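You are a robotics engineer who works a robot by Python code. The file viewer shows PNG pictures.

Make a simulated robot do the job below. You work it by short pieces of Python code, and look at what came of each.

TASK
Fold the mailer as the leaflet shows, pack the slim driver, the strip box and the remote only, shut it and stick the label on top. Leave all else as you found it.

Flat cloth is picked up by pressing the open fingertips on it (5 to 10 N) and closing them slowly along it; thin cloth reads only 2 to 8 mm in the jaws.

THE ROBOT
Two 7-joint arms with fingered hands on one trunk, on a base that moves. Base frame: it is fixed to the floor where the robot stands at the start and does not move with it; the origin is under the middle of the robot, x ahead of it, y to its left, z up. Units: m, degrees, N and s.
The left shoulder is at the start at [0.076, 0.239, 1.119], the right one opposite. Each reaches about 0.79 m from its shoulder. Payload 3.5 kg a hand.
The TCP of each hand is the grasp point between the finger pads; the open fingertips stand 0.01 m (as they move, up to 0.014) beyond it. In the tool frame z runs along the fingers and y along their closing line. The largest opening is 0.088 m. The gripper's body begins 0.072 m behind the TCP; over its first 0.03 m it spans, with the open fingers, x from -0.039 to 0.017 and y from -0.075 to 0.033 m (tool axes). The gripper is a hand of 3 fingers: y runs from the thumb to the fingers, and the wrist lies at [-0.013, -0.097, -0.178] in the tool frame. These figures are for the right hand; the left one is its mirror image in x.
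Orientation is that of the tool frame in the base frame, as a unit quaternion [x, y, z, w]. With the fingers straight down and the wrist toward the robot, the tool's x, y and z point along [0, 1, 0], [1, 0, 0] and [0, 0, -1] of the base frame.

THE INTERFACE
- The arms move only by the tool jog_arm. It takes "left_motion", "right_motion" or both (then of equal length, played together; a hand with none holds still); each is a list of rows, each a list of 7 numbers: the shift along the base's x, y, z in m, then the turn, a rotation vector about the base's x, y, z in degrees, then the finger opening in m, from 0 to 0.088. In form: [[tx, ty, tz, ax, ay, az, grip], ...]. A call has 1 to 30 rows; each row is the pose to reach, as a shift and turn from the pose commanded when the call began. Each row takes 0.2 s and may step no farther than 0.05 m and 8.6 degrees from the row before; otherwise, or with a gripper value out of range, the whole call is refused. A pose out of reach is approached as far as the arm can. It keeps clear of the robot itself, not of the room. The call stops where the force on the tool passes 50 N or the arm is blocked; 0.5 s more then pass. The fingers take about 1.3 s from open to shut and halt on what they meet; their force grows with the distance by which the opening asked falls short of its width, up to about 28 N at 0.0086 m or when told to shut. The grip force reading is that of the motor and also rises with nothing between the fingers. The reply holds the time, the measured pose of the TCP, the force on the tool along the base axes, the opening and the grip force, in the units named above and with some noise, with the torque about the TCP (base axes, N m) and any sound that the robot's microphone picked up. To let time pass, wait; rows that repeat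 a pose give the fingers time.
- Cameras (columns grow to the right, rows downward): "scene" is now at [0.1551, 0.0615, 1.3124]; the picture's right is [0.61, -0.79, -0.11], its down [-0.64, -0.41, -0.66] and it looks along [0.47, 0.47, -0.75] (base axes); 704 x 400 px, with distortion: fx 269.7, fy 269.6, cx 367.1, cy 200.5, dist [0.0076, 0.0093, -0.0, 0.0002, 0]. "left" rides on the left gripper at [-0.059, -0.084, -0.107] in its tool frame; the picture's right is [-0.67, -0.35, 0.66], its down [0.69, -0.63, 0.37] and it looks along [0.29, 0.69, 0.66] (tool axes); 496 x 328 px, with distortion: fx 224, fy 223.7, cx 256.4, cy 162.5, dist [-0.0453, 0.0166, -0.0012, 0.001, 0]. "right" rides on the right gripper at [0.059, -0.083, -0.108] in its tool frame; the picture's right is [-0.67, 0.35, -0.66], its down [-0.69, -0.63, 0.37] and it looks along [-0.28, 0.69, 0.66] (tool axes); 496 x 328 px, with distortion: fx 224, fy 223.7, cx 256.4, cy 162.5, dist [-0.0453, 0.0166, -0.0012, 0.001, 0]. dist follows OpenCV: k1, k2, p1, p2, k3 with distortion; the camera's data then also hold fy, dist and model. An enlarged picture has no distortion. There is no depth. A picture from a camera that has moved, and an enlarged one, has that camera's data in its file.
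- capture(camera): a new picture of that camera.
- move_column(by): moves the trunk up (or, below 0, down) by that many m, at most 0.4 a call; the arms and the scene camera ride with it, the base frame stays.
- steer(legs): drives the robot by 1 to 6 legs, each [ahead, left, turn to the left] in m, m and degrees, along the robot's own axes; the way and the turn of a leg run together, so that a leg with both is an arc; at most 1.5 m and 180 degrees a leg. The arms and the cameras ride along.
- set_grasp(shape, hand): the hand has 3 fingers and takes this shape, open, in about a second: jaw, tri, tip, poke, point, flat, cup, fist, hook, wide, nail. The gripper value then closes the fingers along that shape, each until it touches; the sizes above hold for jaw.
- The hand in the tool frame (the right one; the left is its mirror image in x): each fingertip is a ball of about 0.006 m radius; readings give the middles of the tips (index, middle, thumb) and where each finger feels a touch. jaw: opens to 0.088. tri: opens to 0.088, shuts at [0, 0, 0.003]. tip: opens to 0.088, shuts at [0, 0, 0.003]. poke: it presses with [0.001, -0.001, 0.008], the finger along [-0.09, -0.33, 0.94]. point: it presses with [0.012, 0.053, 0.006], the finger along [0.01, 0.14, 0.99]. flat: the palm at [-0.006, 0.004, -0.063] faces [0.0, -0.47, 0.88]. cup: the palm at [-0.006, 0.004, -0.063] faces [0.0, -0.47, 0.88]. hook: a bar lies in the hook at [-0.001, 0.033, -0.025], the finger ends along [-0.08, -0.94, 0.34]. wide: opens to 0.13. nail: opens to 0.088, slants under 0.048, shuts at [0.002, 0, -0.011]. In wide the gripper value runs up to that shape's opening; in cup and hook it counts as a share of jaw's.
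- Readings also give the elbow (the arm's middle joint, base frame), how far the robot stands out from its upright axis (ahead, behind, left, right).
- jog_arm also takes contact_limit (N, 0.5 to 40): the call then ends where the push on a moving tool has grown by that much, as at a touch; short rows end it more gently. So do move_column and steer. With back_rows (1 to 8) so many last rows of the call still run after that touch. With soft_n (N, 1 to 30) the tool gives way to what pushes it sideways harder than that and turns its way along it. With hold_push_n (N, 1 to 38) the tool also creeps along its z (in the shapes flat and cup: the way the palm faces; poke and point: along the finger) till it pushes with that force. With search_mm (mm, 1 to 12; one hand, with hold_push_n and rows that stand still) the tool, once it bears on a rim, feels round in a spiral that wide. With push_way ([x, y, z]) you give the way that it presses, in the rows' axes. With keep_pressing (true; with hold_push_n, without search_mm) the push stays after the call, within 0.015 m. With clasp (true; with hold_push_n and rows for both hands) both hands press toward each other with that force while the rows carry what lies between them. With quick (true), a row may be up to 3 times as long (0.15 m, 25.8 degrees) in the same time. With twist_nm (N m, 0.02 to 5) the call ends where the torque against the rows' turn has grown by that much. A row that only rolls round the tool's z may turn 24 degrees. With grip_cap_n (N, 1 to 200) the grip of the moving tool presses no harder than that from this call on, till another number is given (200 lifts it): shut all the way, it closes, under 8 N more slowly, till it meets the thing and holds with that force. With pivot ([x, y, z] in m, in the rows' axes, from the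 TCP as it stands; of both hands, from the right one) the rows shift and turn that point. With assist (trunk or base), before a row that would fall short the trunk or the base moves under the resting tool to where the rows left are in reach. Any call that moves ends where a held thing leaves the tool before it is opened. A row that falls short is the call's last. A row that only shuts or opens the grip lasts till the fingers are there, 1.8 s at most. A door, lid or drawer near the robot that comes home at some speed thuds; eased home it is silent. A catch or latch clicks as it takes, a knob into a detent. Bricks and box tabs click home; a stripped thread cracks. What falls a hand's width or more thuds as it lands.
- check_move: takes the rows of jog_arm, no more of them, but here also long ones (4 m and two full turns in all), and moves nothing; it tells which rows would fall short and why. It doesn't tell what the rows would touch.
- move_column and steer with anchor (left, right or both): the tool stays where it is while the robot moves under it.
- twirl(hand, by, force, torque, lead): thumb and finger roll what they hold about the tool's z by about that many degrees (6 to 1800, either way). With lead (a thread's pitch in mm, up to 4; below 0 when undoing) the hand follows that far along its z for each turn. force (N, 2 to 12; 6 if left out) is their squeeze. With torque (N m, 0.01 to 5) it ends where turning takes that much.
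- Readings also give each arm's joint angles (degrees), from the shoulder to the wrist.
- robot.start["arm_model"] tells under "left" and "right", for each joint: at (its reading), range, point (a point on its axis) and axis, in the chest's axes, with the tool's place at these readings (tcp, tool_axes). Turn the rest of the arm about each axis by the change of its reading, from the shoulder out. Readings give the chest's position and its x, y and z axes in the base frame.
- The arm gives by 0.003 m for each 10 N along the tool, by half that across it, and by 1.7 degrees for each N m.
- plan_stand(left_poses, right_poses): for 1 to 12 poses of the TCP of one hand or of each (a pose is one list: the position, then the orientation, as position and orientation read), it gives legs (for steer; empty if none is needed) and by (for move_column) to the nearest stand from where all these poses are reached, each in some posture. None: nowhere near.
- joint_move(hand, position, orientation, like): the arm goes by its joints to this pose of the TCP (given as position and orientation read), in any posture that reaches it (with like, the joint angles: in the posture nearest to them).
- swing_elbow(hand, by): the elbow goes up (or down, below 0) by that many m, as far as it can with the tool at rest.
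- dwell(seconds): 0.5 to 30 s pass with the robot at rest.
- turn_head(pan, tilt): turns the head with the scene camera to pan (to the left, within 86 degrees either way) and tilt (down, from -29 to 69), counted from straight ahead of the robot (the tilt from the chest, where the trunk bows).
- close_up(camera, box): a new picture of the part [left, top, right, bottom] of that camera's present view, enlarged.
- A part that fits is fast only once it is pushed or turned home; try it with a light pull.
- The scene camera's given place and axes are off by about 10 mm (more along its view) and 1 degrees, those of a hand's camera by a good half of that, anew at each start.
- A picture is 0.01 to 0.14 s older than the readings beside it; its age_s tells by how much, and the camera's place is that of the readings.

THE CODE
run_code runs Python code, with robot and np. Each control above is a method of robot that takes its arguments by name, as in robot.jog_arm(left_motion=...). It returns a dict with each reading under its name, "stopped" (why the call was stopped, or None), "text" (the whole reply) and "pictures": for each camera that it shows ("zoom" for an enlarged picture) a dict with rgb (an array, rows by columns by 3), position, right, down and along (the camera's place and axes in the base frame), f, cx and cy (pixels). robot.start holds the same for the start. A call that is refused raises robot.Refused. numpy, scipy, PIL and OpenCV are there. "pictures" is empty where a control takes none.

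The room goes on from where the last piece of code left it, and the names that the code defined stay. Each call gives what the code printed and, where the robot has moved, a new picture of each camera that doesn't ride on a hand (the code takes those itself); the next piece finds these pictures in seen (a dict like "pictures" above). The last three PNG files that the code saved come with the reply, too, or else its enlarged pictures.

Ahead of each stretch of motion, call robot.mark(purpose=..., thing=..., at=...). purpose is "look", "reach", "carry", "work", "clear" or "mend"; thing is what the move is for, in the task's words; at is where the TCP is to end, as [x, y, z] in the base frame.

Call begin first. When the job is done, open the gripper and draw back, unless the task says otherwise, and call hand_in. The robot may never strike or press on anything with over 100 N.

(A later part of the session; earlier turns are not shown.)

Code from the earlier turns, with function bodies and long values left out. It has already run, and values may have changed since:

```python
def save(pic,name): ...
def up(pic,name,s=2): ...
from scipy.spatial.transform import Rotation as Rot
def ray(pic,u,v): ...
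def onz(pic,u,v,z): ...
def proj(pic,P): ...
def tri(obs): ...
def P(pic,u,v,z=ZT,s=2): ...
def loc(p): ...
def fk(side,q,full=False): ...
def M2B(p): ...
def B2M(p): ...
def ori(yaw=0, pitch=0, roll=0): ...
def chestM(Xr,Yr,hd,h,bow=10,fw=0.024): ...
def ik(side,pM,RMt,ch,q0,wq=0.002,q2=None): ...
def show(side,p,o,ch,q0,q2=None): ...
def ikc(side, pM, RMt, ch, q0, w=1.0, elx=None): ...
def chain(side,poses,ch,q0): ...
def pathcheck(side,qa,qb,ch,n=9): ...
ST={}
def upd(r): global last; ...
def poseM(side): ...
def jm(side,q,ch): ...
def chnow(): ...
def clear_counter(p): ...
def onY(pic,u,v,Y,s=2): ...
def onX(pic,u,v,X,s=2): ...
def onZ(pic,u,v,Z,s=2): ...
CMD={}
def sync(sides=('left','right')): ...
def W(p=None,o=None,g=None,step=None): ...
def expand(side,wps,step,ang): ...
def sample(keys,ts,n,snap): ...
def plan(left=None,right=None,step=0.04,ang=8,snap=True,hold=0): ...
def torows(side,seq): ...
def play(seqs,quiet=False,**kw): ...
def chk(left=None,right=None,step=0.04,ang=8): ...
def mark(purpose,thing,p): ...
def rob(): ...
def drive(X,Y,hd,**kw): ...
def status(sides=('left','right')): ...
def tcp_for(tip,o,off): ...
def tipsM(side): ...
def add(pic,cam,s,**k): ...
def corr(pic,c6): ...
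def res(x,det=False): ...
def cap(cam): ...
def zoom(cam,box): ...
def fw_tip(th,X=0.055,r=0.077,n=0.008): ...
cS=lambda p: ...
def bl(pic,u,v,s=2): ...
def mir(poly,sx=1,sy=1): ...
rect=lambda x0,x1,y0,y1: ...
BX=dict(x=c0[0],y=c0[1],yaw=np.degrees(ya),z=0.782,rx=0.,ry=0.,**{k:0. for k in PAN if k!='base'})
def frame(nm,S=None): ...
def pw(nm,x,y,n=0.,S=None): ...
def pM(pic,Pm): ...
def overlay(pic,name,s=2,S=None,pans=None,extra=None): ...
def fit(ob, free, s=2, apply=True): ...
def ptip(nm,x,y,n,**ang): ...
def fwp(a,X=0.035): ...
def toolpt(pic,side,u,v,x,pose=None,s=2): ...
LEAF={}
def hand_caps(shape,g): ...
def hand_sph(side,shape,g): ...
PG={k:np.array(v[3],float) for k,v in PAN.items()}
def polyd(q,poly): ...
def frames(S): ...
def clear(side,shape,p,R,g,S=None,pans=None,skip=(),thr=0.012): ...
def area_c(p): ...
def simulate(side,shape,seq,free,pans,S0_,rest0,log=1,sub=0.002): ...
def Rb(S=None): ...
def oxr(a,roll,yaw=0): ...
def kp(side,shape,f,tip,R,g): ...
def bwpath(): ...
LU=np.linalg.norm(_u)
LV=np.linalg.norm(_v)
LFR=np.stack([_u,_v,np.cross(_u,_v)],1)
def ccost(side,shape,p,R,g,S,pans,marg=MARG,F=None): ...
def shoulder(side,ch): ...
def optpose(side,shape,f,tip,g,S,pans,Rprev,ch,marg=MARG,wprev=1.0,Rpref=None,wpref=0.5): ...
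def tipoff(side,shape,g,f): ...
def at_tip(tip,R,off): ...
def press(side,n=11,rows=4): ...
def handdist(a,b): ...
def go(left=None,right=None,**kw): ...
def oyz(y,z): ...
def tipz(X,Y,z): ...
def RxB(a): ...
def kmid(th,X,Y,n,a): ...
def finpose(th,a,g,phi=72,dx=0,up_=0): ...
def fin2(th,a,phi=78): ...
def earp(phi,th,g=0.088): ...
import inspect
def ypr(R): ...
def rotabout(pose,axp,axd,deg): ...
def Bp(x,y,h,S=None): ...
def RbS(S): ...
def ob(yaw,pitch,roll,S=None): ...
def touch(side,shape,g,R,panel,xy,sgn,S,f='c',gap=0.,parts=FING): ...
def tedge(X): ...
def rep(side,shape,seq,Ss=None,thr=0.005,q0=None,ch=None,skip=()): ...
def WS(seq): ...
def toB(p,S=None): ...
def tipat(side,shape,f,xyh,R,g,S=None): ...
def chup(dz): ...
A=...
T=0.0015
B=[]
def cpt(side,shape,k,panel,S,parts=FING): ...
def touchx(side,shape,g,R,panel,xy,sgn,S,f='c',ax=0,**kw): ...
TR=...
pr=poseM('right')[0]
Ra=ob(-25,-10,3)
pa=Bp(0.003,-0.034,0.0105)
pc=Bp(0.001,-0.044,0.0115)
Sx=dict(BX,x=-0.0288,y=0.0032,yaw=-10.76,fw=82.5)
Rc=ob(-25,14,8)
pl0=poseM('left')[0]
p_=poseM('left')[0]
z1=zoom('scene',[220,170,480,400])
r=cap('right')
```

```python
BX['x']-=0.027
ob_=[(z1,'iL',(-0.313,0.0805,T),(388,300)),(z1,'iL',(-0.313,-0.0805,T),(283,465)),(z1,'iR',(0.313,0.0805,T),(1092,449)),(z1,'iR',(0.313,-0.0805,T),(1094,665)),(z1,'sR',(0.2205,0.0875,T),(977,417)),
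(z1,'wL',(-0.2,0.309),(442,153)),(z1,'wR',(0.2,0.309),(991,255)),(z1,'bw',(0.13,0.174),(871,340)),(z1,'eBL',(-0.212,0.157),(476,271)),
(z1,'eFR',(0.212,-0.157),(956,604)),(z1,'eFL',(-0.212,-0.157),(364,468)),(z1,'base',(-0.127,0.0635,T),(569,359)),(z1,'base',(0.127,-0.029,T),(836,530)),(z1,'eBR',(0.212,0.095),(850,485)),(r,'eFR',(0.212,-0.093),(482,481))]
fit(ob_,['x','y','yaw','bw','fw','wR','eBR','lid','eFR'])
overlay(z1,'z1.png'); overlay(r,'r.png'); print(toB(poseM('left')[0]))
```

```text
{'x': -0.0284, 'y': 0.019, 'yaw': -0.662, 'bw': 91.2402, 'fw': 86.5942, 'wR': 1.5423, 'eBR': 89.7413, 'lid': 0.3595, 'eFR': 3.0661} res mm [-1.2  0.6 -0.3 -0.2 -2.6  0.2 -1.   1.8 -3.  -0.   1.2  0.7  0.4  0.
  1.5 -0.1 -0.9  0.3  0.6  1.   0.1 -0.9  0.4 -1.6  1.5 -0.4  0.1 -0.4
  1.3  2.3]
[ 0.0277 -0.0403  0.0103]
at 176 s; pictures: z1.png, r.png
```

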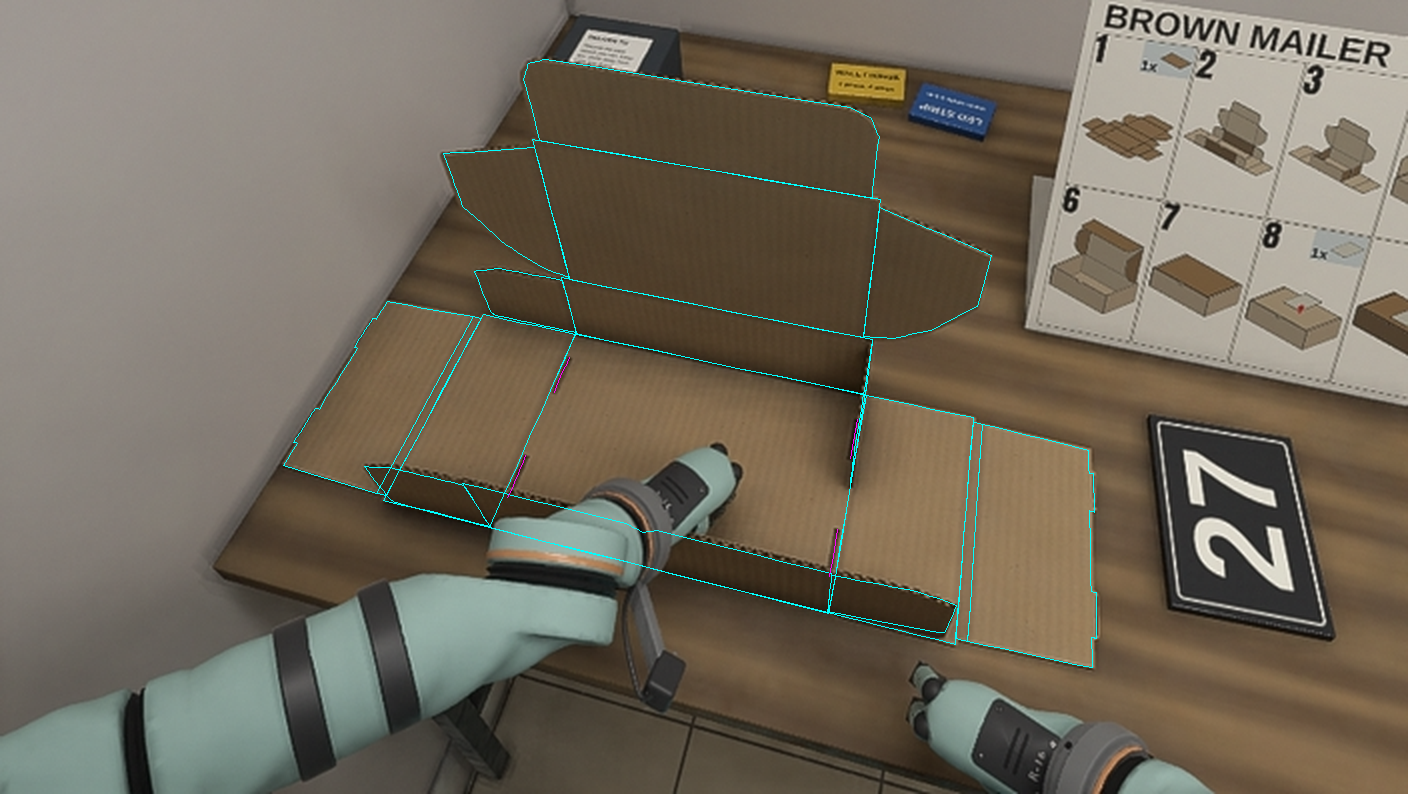

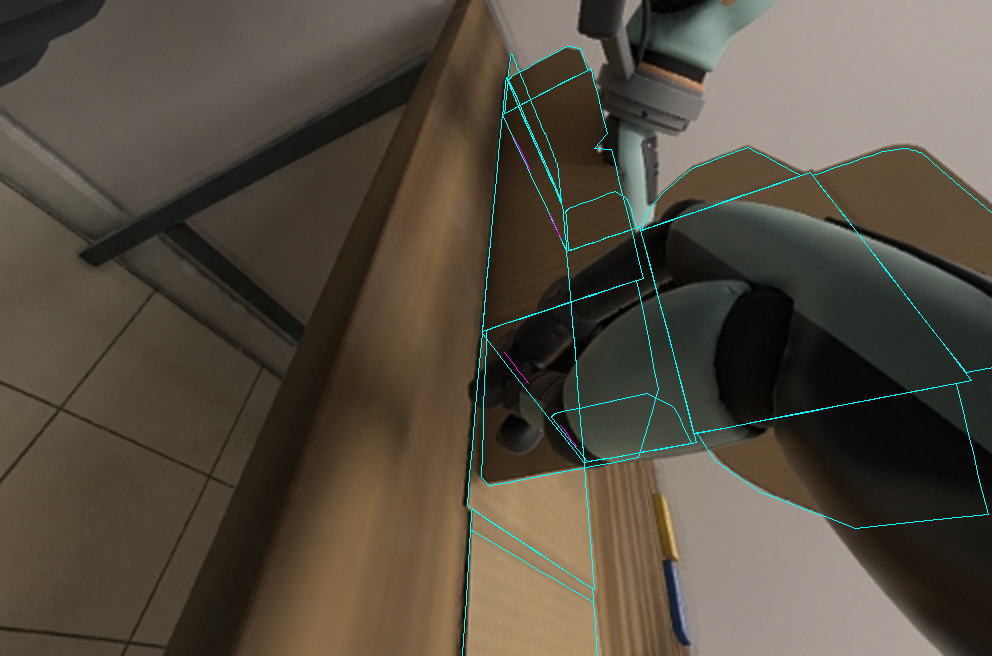

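```python
C=[];Sc=[]
for e,f_,o in [(3,87,(64,16,-18)),(24,87,(64,18,-18)),(48,87,(65,21,-12)),(75,87,(66,22,-5)),(100,87,(66,21,2)),(119,86,(66,20,6)),(135,85,(66,18,10))]:
    S=dict(BX,fw=f_,eFR=e); C.append(touchx('right','jaw',0.005,ob(*o),'eFR',(0.187,-0.122),-1,S,'c')); Sc.append(S)
q=rep('right','jaw',C,Sc,thr=0.006)
pl_,Rl_=poseM('left')[:2]; print(handdist(('jaw',pl_,Rl_,0),('jaw',)+C[-1]), clear('left','jaw',pl_,Rl_,0,dict(Sc[-1],eFR=140),pans=['eFR'],thr=0.03))
pre=(C[0][0]+Rb()@np.array([0.002,-0.007,0.0]),C[0][1],0.005)
mark('work','mailer front right ear',C[-1][0])
go(right=[W(*pre)],step=0.02)
go(right=WS(C),step=0.011,ang=6,hold=1,contact_limit=9)
BX['eFR']=134; BX['fw']=86
z1=zoom('scene',[330,250,480,400]); overlay(z1,'z1.png')
r=cap('right'); overlay(r,'r.png')
```

```text
0 [ 0.175 -0.091  0.817] g0.005 [  5  32 -53 105  21 -30  -4]  el [ 0.51 -0.35  1.03] mid/eFR:0.0 mtip/eFR:1.4
1 [ 0.176 -0.07   0.818] g0.005 [  7  31 -51 101  28 -27 -12]  el [ 0.51 -0.34  1.03] mid/eFR:0.0 mtip/eFR:4.3
2 [ 0.163 -0.05   0.819] g0.005 [ 12  31 -52  95  48 -23 -25]  el [ 0.5  -0.31  1.03] mid/eFR:0.0 index/eFR:4.7
3 [ 0.146 -0.024  0.821] g0.005 [ 21  30 -56  87  68 -21 -33]  el [ 0.49 -0.27  1.05] mid/eFR:2.5 index/eFR:0.0
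4 [ 0.121 -0.022  0.821] g0.005 [ 25  27 -58  83  76 -24 -31]  el [ 0.47 -0.25  1.05] itip/eFR:5.8 index/eFR:0.0
5 [ 0.101 -0.027  0.822] g0.005 [ 28  25 -60  81  76 -25 -26]  el [ 0.46 -0.23  1.05] itip/eFR:2.7 index/eFR:0.0
6 [ 0.081 -0.032  0.822] g0.005 [ 31  23 -62  79  77 -27 -20]  el [ 0.45 -0.22  1.05] itip/eFR:0.0 index/eFR:0.2
(np.float64(0.026), 'palm', 'index') {('itip', 'eFR'): 20.3, ('index', 'eFR'): 14.0, ('palm', 'eFR'): 11.0, ('mid', 'table'): 18.7, ('itip', 'table'): 3.2, ('thumb', 'table'): 16.6, ('mtip', 'table'): 5.0, ('ttip', 'table'): 1.2, ('index', 'table'): 16.8}
t 177.2 stopped: None
right p [ 0.1826 -0.1002  0.8166] ypr [ 63.5  15.8 -17.9] F [ 0.2  0.5 -0.8] w 0.0004 gf 0.1 el [ 0.54 -0.3   1.06] q [ 16  40 -69 107  -2 -29  31]
  > left_touch: [-, -, [-0.0094, -0.03, -0.0763]]
t 183.6 stopped: None
right p [ 0.0878 -0.0315  0.8211] ypr [65.5 17.5 10.2] F [1.3 0.  0.5] w 0.0037 gf 0.1 el [ 0.45 -0.15  1.13] q [ 50  29 -93  81  26  -3  44]
  > left_touch: [-, -, [-0.0092, -0.0298, -0.0759]]
  > right_touch: [[0.0104, 0.018, -0.0057], -, -]
at 184 s; pictures: scene, z1.png, r.png
```

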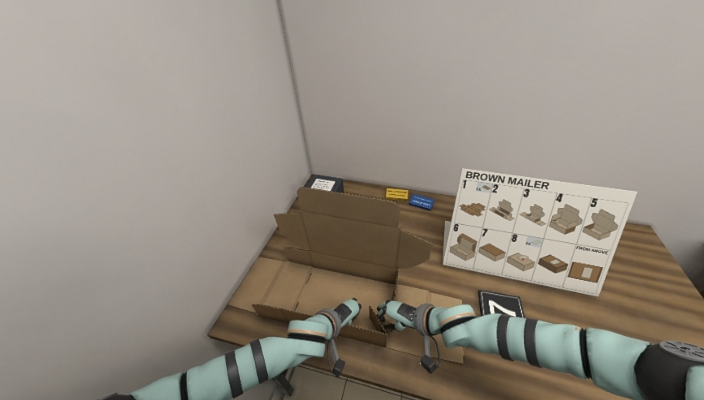

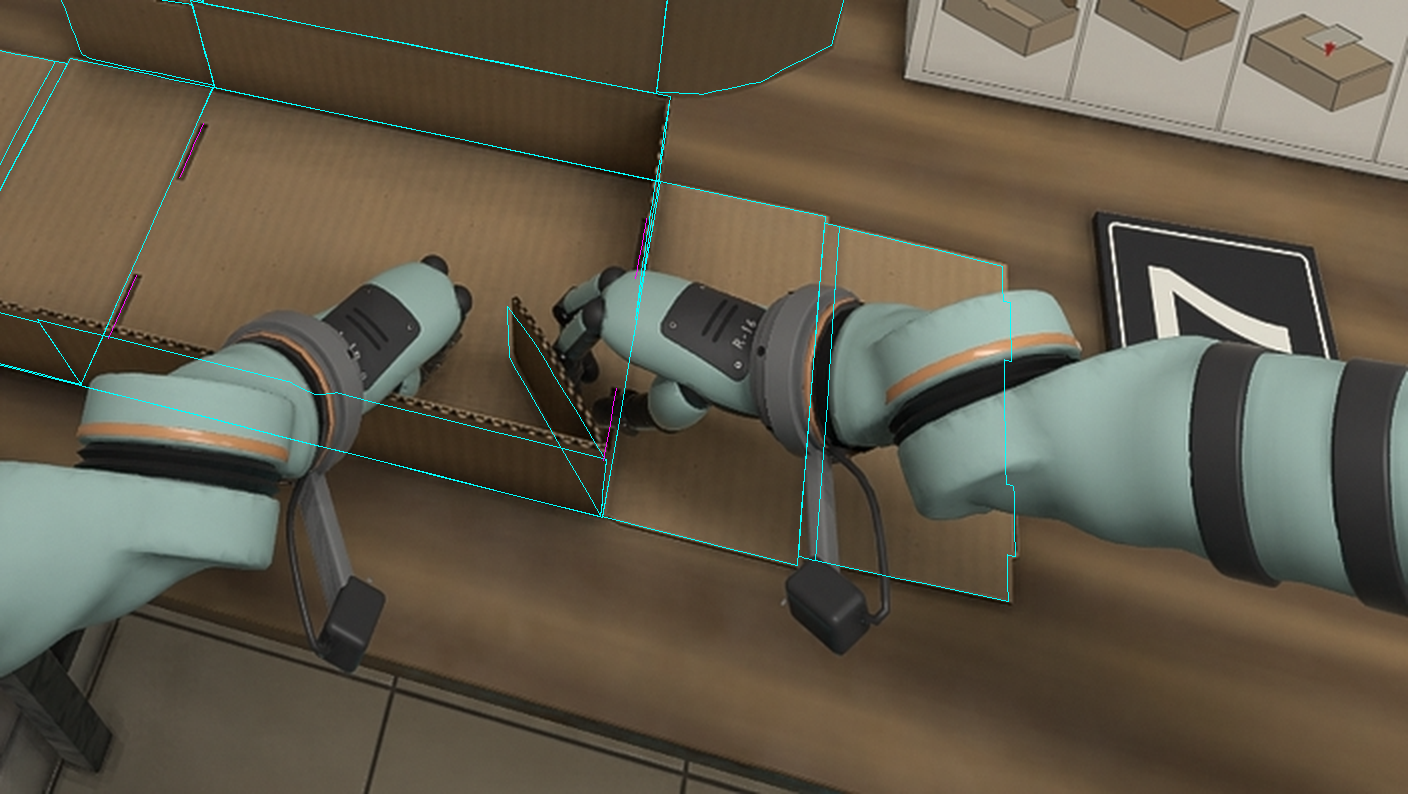

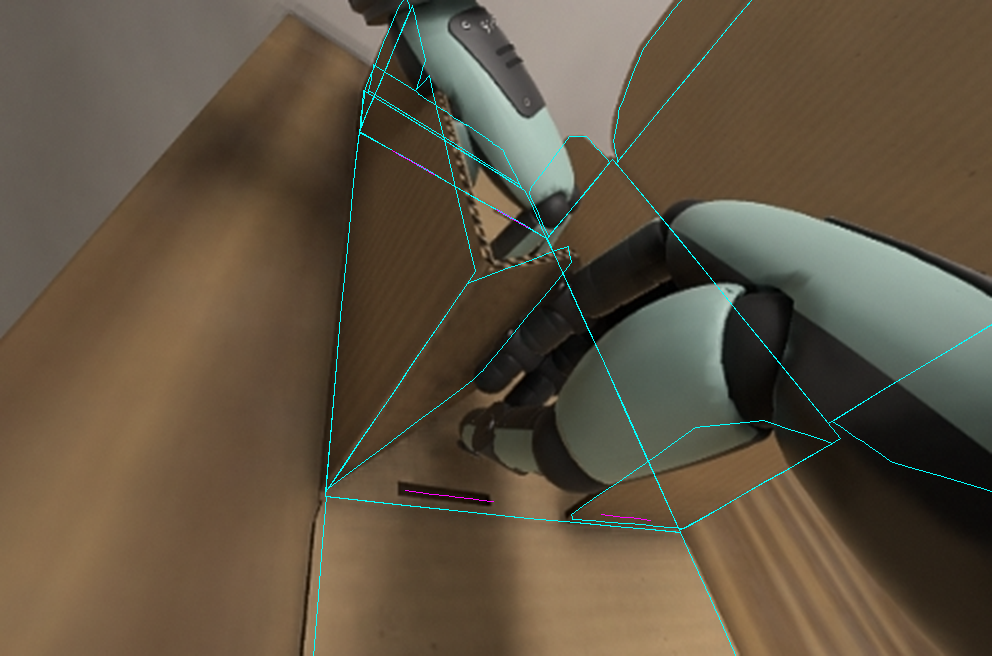

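```python
BX['eFR']=132; BX['fw']=88
nE=frames(BX)['eFR'][0][:,2]
k0=(CMD['right'][0]+nE*0.002,CMD['right'][1],0.005)
RH=ob(25,0,0); pH=Bp(0.055,0.008,0.0115)
wr1=[(Bp(0.152,-0.045,0.05),ob(60,14,8),0.005),(Bp(0.158,-0.035,0.10),ob(48,8,4),0.02),(Bp(0.13,-0.015,0.125),ob(38,4,0),0.04)]
wr2=[(Bp(0.07,0.004,0.115),ob(28,0,0),0.05),(Bp(0.056,0.008,0.06),RH,0.05),(pH+[0,0,0.002],RH,0.05)]
S0=dict(BX,eFR=90,fw=92)
sq=plan(right=WS(wr1),step=0.025)['right']; q=rep('right','jaw',sq,[S0]*len(sq),thr=0.012)
q=rep('right','jaw',wr2,[S0]*3,thr=0.015,q0=q,skip=('itip','ttip','mtip'))
pl0=poseM('left')[0]
wl2=[(Bp(0.015,-0.022,0.05),ob(-25,10,6),0.004),(Bp(-0.02,-0.025,0.115),ob(-25,10,6),0.02),(Bp(-0.07,-0.06,0.14),ob(-20,10,0),0.04)]
sq=plan(left=WS(wl2),step=0.025)['left']; q=rep('left','jaw',sq,[S0]*len(sq),thr=0.012)
print(handdist(('jaw',)+wl2[-1],('jaw',)+wr2[0]),handdist(('jaw',)+wl2[-1],('jaw',)+wr2[-1]),handdist(('jaw',)+wl2[1],('jaw',)+wr1[-1]))
```

```text
0 [ 0.105 -0.03   0.827] g0.005 [ 28  26 -60  84  69 -30 -10]  el [ 0.47 -0.23  1.06] mid/eFR:-3.6 itip/eFR:-2.2 mtip/eFR:-7.4 ttip/eFR:3.2 index/eFR:3.1
1 [ 0.123 -0.028  0.832] g0.005 [ 26  27 -57  88  61 -34  -2]  el [ 0.48 -0.24  1.05] mid/eFR:0.8 itip/eFR:-1.7 mtip/eFR:5.7 index/eFR:-6.9
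2 [ 0.125 -0.024  0.849] g0.010 [ 26  28 -56  93  52 -40  12]  el [ 0.48 -0.24  1.05] mid/eFR:6.6 itip/eFR:-1.3 mtip/eFR:7.2 index/eFR:-1.9
3 [ 0.127 -0.021  0.865] g0.015 [ 26  28 -56  97  45 -47  24]  el [ 0.48 -0.24  1.06] itip/eFR:5.2 index/eFR:11.1
4 [ 0.129 -0.018  0.882] g0.020 [ 27  28 -56 101  42 -55  35]  el [ 0.48 -0.23  1.06] 
5 [ 0.115 -0.008  0.894] g0.030 [ 33  26 -60 101  38 -63  49]  el [ 0.46 -0.21  1.07] 
6 [0.101 0.003 0.907] g0.040 [ 39  24 -63 100  38 -71  61]  el [ 0.45 -0.18  1.08] 
0 [0.042 0.022 0.897] g0.050 [ 52  12 -73  83  41 -75  81]  el [ 0.37 -0.14  1.12] 
1 [0.028 0.026 0.842] g0.050 [ 50   5 -76  69  34 -66  81]  el [ 0.34 -0.15  1.1 ] 
2 [0.027 0.026 0.796] g0.050 [ 47   1 -77  57  27 -56  79]  el [ 0.32 -0.17  1.09] 
0 [-0.007 -0.012  0.812] g0.002 [  7  31 -44 100   9 -47  44]  el [-0.25 -0.34  1.03] thumb/fw:5.9
1 [-0.014 -0.003  0.832] g0.004 [  8  31 -41 102  17 -51  40]  el [-0.25 -0.33  1.04] 
2 [-0.025 -0.004  0.854] g0.009 [  5  32 -36 107  22 -55  35]  el [-0.25 -0.34  1.04] 
3 [-0.037 -0.005  0.875] g0.015 [  4  32 -32 111  27 -59  32]  el [-0.26 -0.35  1.04] 
4 [-0.049 -0.006  0.897] g0.020 [  2  32 -27 115  31 -63  29]  el [-0.26 -0.36  1.04] 
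5 [-0.065 -0.017  0.905] g0.027 [ -1  32 -23 118  35 -64  27]  el [-0.26 -0.38  1.04] 
6 [-0.082 -0.029  0.914] g0.033 [ -5  33 -18 121  39 -65  26]  el [-0.26 -0.4   1.04] 
7 [-0.099 -0.04   0.922] g0.040 [ -8  33 -14 123  43 -66  24]  el [-0.27 -0.42  1.04] 
(np.float64(0.089), 'cam', 'cam') (np.float64(0.087), 'itip', 'cam') (np.float64(0.088), 'index', 'index')
at 184 s; pictures: none, as the robot has not moved
```

```python
RH=ob(38,2,0); pH=Bp(0.062,0.008,0.0115)
wr1=[(Bp(0.172,-0.045,0.055),ob(60,14,8),0.005),(Bp(0.17,-0.035,0.10),ob(50,8,4),0.025),(Bp(0.135,-0.015,0.122),ob(42,4,0),0.05)]
wr2=[(Bp(0.075,0.004,0.112),RH,0.05),(Bp(0.063,0.008,0.06),RH,0.05),(pH+[0,0,0.001],RH,0.05)]
wl2=[(Bp(0.015,-0.022,0.05),ob(-25,10,6),0.004),(Bp(-0.02,-0.025,0.115),ob(-25,10,6),0.004),(Bp(-0.05,-0.05,0.135),ob(-22,10,4),0.004)]
q=rep('right','jaw',wr1+wr2,[S0]*6,thr=0.015,skip=('itip','ttip','mtip'))
print(handdist(('jaw',)+wl2[-1],('jaw',)+wr2[0]),handdist(('jaw',)+wl2[-1],('jaw',)+wr2[-1]))
go(right=[W(*k0)],step=0.004)
mark('clear','mailer front right ear',wr1[-1][0])
go(right=WS(wr1),step=0.022)
BX['eFR']=90; BX['fw']=88
z1=zoom('scene',[330,250,480,400]); overlay(z1,'z1.png')
r=cap('right'); overlay(r,'r.png')
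```

```text
0 [ 0.143 -0.028  0.837] g0.005 [ 23  29 -53  90  65 -37  -7]  el [ 0.49 -0.25  1.05] index/eFR:13.1
1 [ 0.141 -0.018  0.882] g0.025 [ 26  29 -53 102  46 -55  28]  el [ 0.49 -0.24  1.06] 
2 [0.106 0.002 0.904] g0.050 [ 38  25 -62 100  40 -67  54]  el [ 0.45 -0.18  1.08] 
3 [0.047 0.022 0.894] g0.050 [ 50  15 -72  85  40 -66  66]  el [ 0.39 -0.14  1.11] 
4 [0.035 0.026 0.842] g0.050 [ 48  10 -75  72  34 -55  64]  el [ 0.36 -0.15  1.1 ] 
5 [0.034 0.026 0.794] g0.050 [ 46   5 -76  60  29 -45  61]  el [ 0.34 -0.17  1.09] 
(np.float64(0.083), 'index', 'palm') (np.float64(0.098), 'index', 'wrist')
t 184.1 stopped: None
right p [ 0.0872 -0.0335  0.8213] ypr [65.5 17.5 10.2] F [1.1 0.7 0.8] w 0.0038 gf 0.0 el [ 0.46 -0.14  1.12] q [ 50  29 -93  81  26  -4  44]
  > left_touch: [-, -, [-0.0094, -0.0299, -0.0759]]
  > right_touch: [[0.0107, 0.0176, -0.0059], -, -]
t 186.4 stopped: None
right p [0.105  0.0004 0.9036] ypr [41.3  4.1 -0.1] F [-0.1  0.4  0.2] w 0.0475 gf 0.1 el [ 0.46 -0.14  1.14] q [ 52  30 -78 101  38 -61  71]
  > left_touch: [-, -, [-0.0086, -0.0296, -0.0764]]
at 186 s; pictures: scene, z1.png, r.png
```

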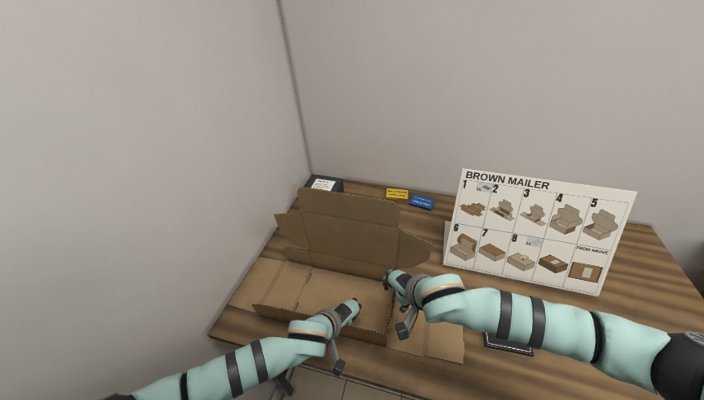

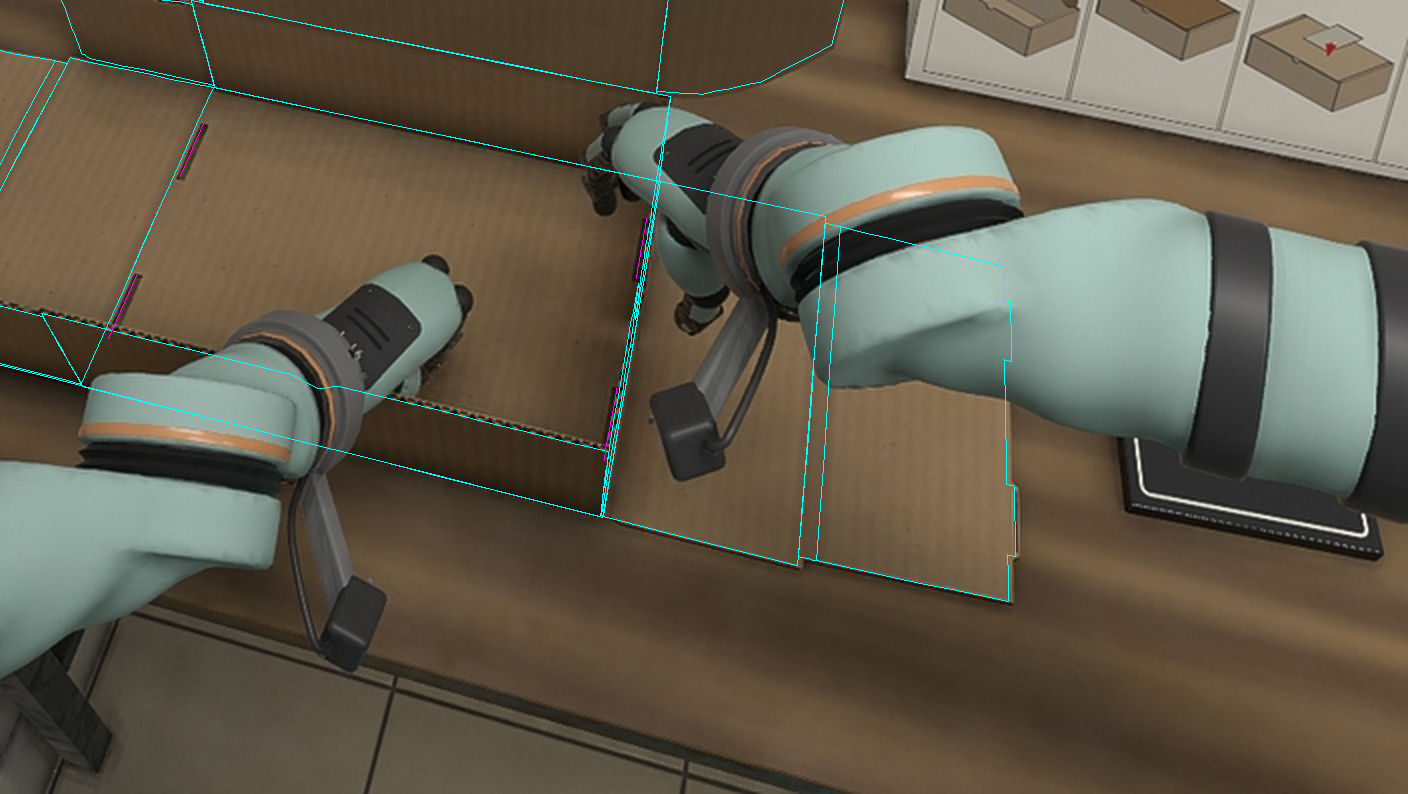

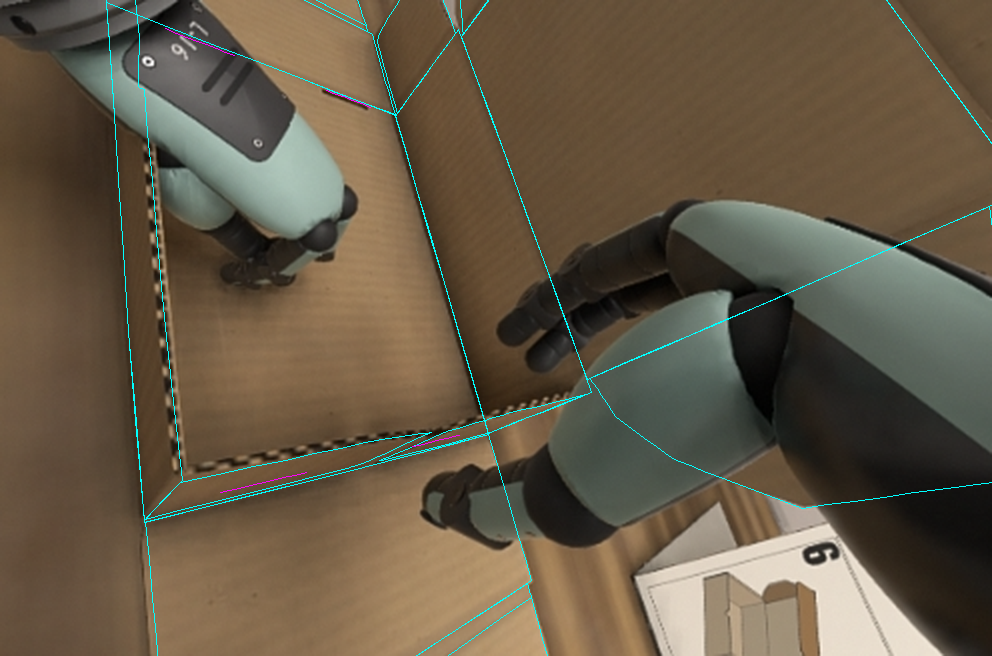

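```python
mark('reach','mailer base (hold and slide it)',pH)
wr_=[W(wr1[-1][0]+[-0.01,0.004,0],wr1[-1][1],0.05,0.004)]+WS(wr2)
go(left=WS(wl2),right=wr_,step=0.022)
press('right',9,3)
BX['fw']=92
z1=zoom('scene',[220,170,480,400]); overlay(z1,'z1.png')
l=cap('left'); overlay(l,'l.png')
```

```text
t 188.7 stopped: stopped in row 10 (left hand): the arm was blocked; the commanded pose is now the measured one
left p [-0.0391 -0.0016  0.8821] ypr [-25.3  12.1   6.1] F [0.1 0.7 0. ] w 0.0 gf 0.0 el [-0.3  -0.32  1.07] q [ 10  43 -43 114  20 -55  49]
right p [0.037  0.0271 0.8513] ypr [37.4  2.3  0.1] F [-0.6  0.1  0.2] w 0.0513 gf 0.1 el [ 0.37 -0.14  1.11] q [ 52  13 -79  76  36 -56  70]
  >> the left forearm leant on something, up to 41 N
t 189.7 stopped: None
right p [0.0372 0.0268 0.8425] ypr [37.4  2.4  0.1] F [ 0.1 -0.2  0.3] w 0.0513 gf 0.0 el [ 0.37 -0.14  1.11] q [ 52  12 -80  74  35 -54  69]
  >> the left forearm leant on something, up to 7 N
at 190 s; hardest press of base, trunk or arm so far: 35 N; pictures: scene, z1.png, l.png
```

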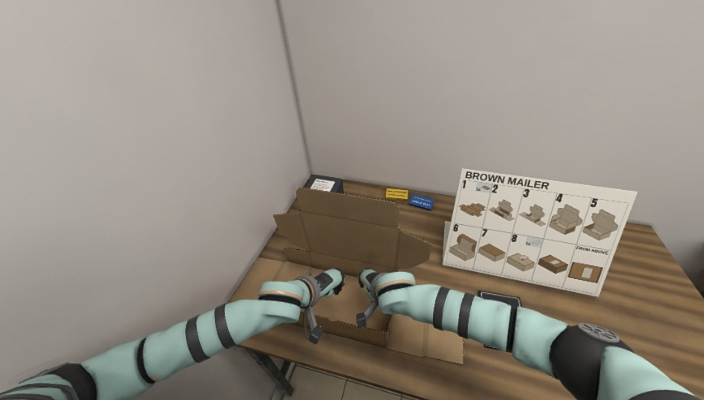

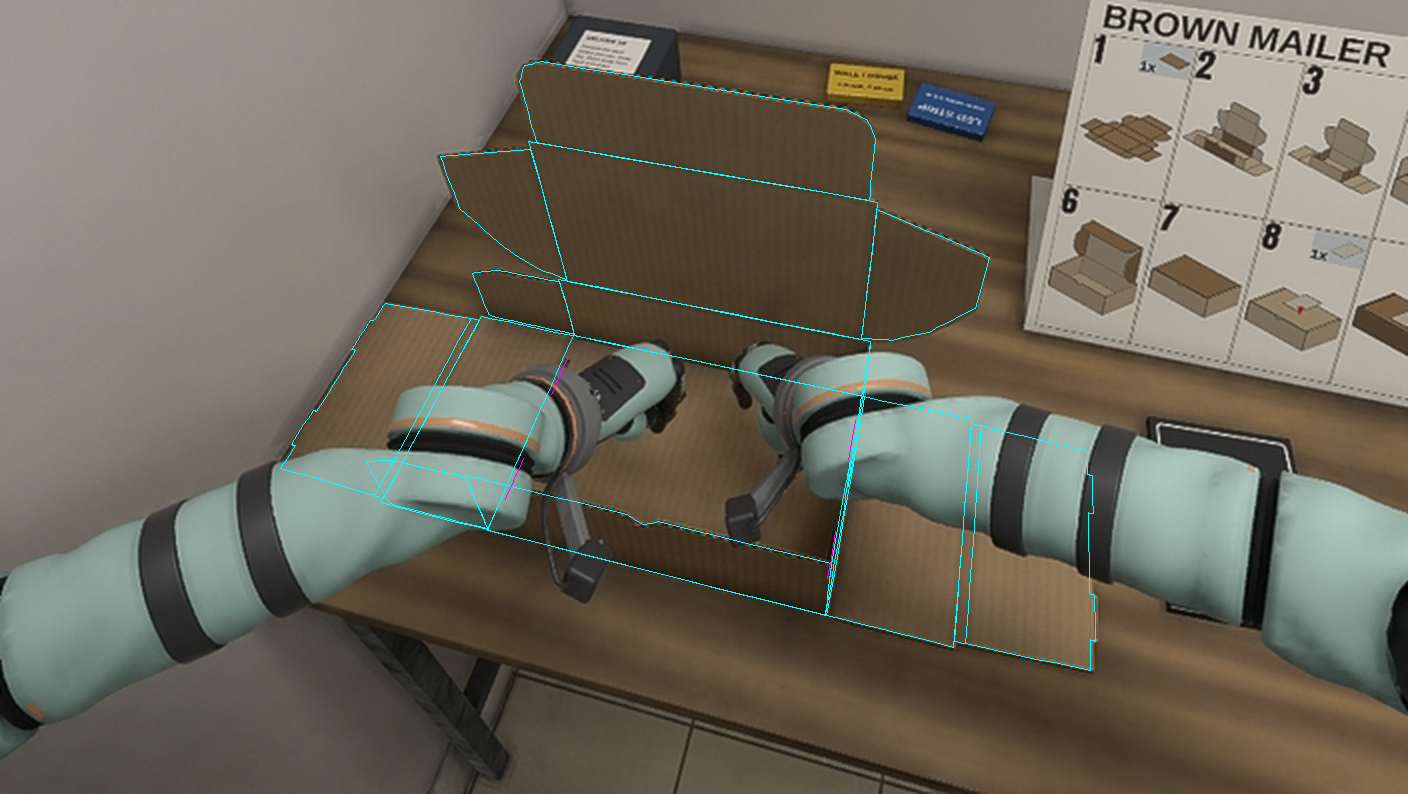

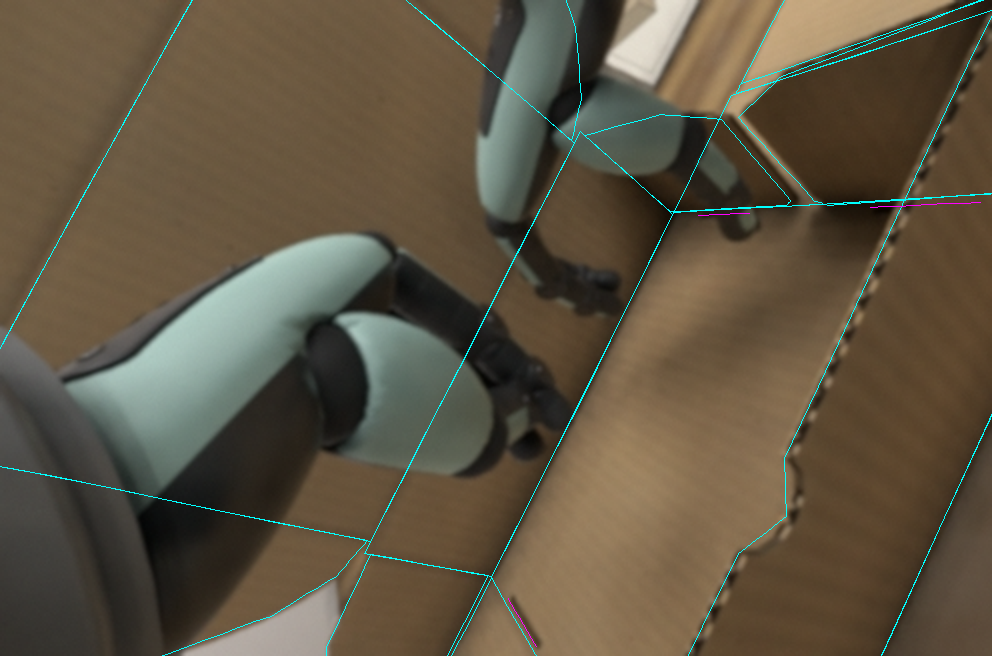

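```python
mark('mend','left elbow off the wall',poseM('left')[0])
r=upd(robot.swing_elbow(hand='left',by=-0.06)); sync(); status()
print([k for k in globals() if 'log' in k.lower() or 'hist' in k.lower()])
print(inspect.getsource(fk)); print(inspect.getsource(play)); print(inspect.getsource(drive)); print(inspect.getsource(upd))
```

```text
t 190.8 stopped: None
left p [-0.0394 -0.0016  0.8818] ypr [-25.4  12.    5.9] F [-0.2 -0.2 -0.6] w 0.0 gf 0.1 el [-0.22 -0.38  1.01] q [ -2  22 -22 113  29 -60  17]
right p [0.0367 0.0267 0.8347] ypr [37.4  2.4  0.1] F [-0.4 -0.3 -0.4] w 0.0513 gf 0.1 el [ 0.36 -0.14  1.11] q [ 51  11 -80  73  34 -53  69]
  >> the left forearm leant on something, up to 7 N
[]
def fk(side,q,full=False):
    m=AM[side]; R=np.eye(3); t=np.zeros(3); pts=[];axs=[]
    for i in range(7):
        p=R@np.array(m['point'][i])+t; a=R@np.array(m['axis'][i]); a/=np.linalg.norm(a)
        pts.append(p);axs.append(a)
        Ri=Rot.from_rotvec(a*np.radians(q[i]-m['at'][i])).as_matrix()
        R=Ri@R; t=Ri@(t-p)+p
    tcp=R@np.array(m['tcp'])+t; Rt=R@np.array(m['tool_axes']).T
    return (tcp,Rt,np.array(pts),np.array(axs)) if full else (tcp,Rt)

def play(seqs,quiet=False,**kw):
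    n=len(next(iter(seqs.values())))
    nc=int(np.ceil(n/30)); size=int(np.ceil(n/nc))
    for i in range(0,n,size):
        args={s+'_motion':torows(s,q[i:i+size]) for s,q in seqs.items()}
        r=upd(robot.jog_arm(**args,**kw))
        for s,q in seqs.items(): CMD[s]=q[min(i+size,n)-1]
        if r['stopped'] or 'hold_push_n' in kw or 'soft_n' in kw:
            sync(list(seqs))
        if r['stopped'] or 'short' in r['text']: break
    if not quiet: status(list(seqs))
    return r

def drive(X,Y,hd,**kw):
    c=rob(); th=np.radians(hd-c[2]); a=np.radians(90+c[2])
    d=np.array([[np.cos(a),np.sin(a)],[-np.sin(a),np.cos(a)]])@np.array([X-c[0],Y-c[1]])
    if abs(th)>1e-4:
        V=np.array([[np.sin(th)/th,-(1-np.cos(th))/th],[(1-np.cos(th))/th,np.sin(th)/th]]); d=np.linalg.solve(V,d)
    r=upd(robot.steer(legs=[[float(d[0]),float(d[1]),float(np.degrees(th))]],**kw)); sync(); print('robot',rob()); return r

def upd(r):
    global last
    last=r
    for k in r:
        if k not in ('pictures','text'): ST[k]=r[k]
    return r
at 191 s; hardest press of base, trunk or arm so far: 35 N; pictures: scene
```

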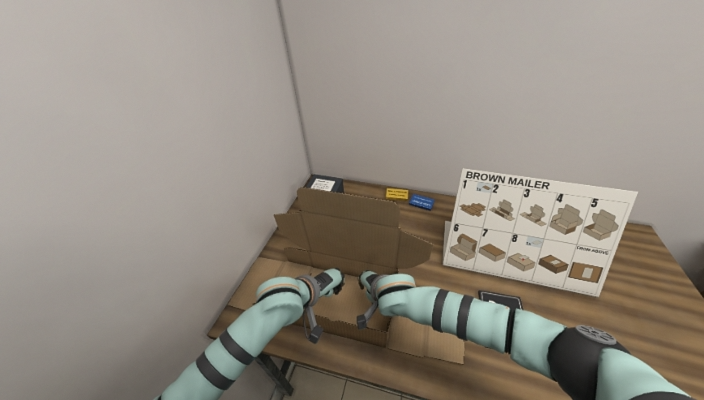

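```python
def track(side,seq,q0,ch=None,Wt=None,lam=1e-4,start=None):
    ch=ch or chnow(); cp,cR=ch; q=np.radians(np.array(q0,float)); out=[]
    Wi=np.ones(7) if Wt is None else 1/np.array(Wt)
    t,R,pp,aa=fk(side,np.degrees(q),True); prev=(cR@t+cp,cR@R)
    for k in seq:
        n=int(max(1,np.linalg.norm(k[0]-prev[0])/0.01,np.degrees(Rot.from_matrix(k[1]@prev[1].T).magnitude())/3))
        dr=Rot.from_matrix(k[1]@prev[1].T).as_rotvec()
        for a in np.linspace(0,1,n+1)[1:]:
            pt=cR.T@(prev[0]+(k[0]-prev[0])*a-cp); Rt=cR.T@Rot.from_rotvec(dr*a).as_matrix()@prev[1]
            for it in range(3):
                t,R,pp,aa=fk(side,np.degrees(q),True)
                J=np.vstack([np.cross(aa,t-pp).T,0.3*aa.T]); e=np.r_[pt-t,0.3*Rot.from_matrix(Rt@R.T).as_rotvec()]
                q=q+Wi*(J.T@np.linalg.solve((J*Wi)@J.T+lam*np.eye(6),e))
        t,R,pp,aa=fk(side,np.degrees(q),True); out.append((np.degrees(q),cR@pp[3]+cp,np.linalg.norm(cR@t+cp-k[0]),cR@pp[5]+cp)); prev=(k[0],k[1])
    return out
DATA=[('left',[7,30,-48,97,0,-44,50],[wl2[0],(np.array([-0.0391,-0.0016,0.8821]),ori(-25.3,12.1,6.1))],[10,43,-43,114,20,-55,49]),
('right',[16,40,-69,107,-2,-29,31],C,[50,29,-93,81,26,-3,44]),
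('right',[50,29,-93,81,26,-4,44],wr1,[52,30,-78,101,38,-61,71]),
('right',[30,21,-62,74,52,-18,40],TR,[5,31,-66,109,-9,-39,28]),
('right',[13,21,-36,87,39,-41,67],B,[29,22,-62,75,52,-18,40]),
('left',[0,24,-48,100,-10,-46,49],[(np.array([-0.0303,0.0136,0.7903]),ori(-28.7,4.7,5.8))],[16,36,-50,92,22,-46,41]),
('right',[31,30,-76,89,18,-15,38],[(np.array([0.1832,-0.1214,0.8206]),ori(71,15.7,-19.9))],[18,44,-73,110,-3,-26,27]),
('right',[36,20,-36,68,108,-48,26],A,[27,29,-36,90,62,-39,64])]
for s_,q0,sq,q1 in DATA:
    o=track(s_,sq,q0); print(s_,o[-1][0].round(),q1,o[-1][1].round(3),(chnow()[1]@fk(s_,np.array(q1),True)[2][3]+chnow()[0]).round(3))
```

```text
left [ 11.  43. -44. 113.  20. -54.  50.] [10, 43, -43, 114, 20, -55, 49] [-0.299 -0.319  1.072] [-0.299 -0.323  1.071]
right [ 50.  28. -92.  80.  25.  -4.  45.] [50, 29, -93, 81, 26, -3, 44] [ 0.449 -0.147  1.121] [ 0.456 -0.147  1.124]
right [ 51.  30. -78. 100.  39. -60.  69.] [52, 30, -78, 101, 38, -61, 71] [ 0.46  -0.139  1.137] [ 0.458 -0.136  1.14 ]
right [  5.  31. -66. 108.  -9. -38.  28.] [5, 31, -66, 109, -9, -39, 28] [ 0.5   -0.356  1.026] [ 0.502 -0.354  1.027]
right [ 30.  22. -63.  74.  52. -17.  40.] [29, 22, -62, 75, 52, -18, 40] [ 0.443 -0.221  1.052] [ 0.445 -0.225  1.051]
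left [ 17.  35. -50.  91.  22. -45.  42.] [16, 36, -50, 92, 22, -46, 41] [-0.262 -0.286  1.056] [-0.265 -0.292  1.056]
right [ 17.  44. -73. 109.  -3. -26.  27.] [18, 44, -73, 110, -3, -26, 27] [ 0.553 -0.295  1.074] [ 0.554 -0.291  1.076]
right [ 26.  29. -36.  89.  62. -38.  64.] [27, 29, -36, 90, 62, -39, 64] [ 0.489 -0.23   1.065] [ 0.487 -0.227  1.066]
at 191 s; hardest press of base, trunk or arm so far: 35 N; pictures: none, as the robot has not moved
```

```python
WALLX=-0.358
def armclear(side,el,wr,ch,S=None):
    sh=shoulder(side,ch); t=np.linspace(0,1,9)[:,None]
    Pw=np.vstack([sh+(el-sh)*t[3:],el+(wr-el)*t]); Rr=np.r_[np.linspace(0.06,0.065,6),np.array([.065,.06,.055,.05,.048,.046,.046,.052,.058])]
    o={}
    o['wall']=(Pw[:,0]-WALLX-Rr).min()
    d=np.linalg.norm(np.stack([np.maximum(0.555-Pw[:,0],0),np.maximum(Pw[:,1]+0.34,0),np.maximum(Pw[:,2]-0.95,0)],1),axis=1); o['counter']=(d-Rr).min()
    d=np.hypot(np.maximum(tedge(Pw[:,0])-Pw[:,1],0),np.maximum(Pw[:,2]-0.78,0)); o['table']=(d-Rr).min()
    o['leaf']=(polyd((Pw-LEAF['BL'])@LFR,np.array(rect(0,LU,0,LV)))-Rr).min()
    F=frames(S or BX); o['box']=min((polyd((Pw-F[n][1])@F[n][0],PG[n])-Rr).min() for n in ('lid','tuck','wL','wR'))
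    return o
def guard(seqs,verbose=False,ch=None,q0=None):
    ch=ch or chnow(); ok=True
    for s,sq in seqs.items():
        o=track(s,sq,(q0 or {}).get(s,ST[s+'_joint angles']),ch); cl=[armclear(s,k[1],k[3],ch) for k in o]
        mn={k:min(c[k] for c in cl) for k in cl[0]}; err=max(k[2] for k in o); Q=np.array([k[0] for k in o])
        bad=mn['wall']<0.018 or mn['counter']<0.018 or mn['table']<0.005 or mn['leaf']<0.01
        if verbose or bad or err>0.004: print('guard',s,{k:round(v,3) for k,v in mn.items()},'err %.3f'%err,'q end',Q[-1].round(),'q2',Q[:,1].min().round(),Q[:,1].max().round(),'q4',Q[:,3].min().round(),Q[:,3].max().round(),'|q6|',np.abs(Q[:,5]).min().round(),np.abs(Q[:,5]).max().round(),'el',o[-1][1].round(2))
        ok&=not bad
    return ok
class Stop(Exception): pass
def go(left=None,right=None,step=0.04,ang=8,snap=True,hold=0,quiet=False,force=False,maystop=False,**kw):
    seqs=plan(left,right,step,ang,snap,hold)
    if not guard(seqs) and not force: raise Stop('guard')
    r=play(seqs,quiet,**kw)
    if r['stopped']:
        sync()
        if not maystop: raise Stop(r['stopped'])
    return r
def rep(side,shape,seq,Ss=None,thr=0.005,q0=None,ch=None,skip=()):
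    q=np.array(ST[side+'_joint angles']) if q0 is None else q0; ch=ch or chnow(); o=track(side,seq,q,ch)
    for i,((p,R,g),(q,el,e,wr)) in enumerate(zip(seq,o)):
        S=BX if Ss is None else Ss[i]
        c=clear(side,shape,p,R,g,S,thr=thr,skip=skip); a=armclear(side,el,wr,ch,S)
        print(i,p.round(3),'g%.3f'%g,q.round().astype(int),('ERR%.3f'%e if e>0.002 else ''),'el',el.round(2),' '.join('%s/%s:%.1f'%(k[0],k[1],v) for k,v in c.items()),' '.join('ARM-%s:%.0f'%(k,v*1000) for k,v in a.items() if v<0.03))
    return q
sync()
pl0=poseM('left')[0]
wl_=[(Bp(-0.02,-0.04,0.125),ob(-22,10,4),0.004)]
rep('left','jaw',wl_,thr=0.02)
mark('reach','mailer base (hold and slide it)',pH)
go(left=WS(wl_),right=[W(pH+[0,0,0.0005],RH,0.05)],step=0.02)
press('right',9,3)
```

```text
0 [-0.049 -0.021  0.907] g0.004 [ -4  22 -19 120  33 -69  22]  el [-0.22 -0.39  1.01]  
t 192.6 stopped: None
left p [-0.0502 -0.0217  0.907 ] ypr [-22.8  10.2   4.5] F [-0.6 -0.1 -0.4] w 0.0 gf 0.0 el [-0.22 -0.4   1.01] q [ -5  22 -19 120  32 -70  22]
right p [0.0335 0.0263 0.7931] ypr [37.5  1.2 -0.2] F [0.2 0.4 4.8] w 0.051 gf 0.0 el [ 0.34 -0.15  1.1 ] q [ 49   6 -82  61  31 -45  65]
  > right_touch: [-, -, [0.0034, -0.0358, 0.0103]]
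t 193.6 stopped: None
right p [0.0333 0.0246 0.7939] ypr [37.5  0.9 -0. ] F [1.9 1.3 9.9] w 0.0499 gf 0.0 el [ 0.34 -0.15  1.1 ] q [ 49   6 -82  61  32 -45  65]
  > right_touch: [-, -, [0.0034, -0.036, 0.0087]]
at 194 s; hardest press of base, trunk or arm so far: 35 N; pictures: scene
```

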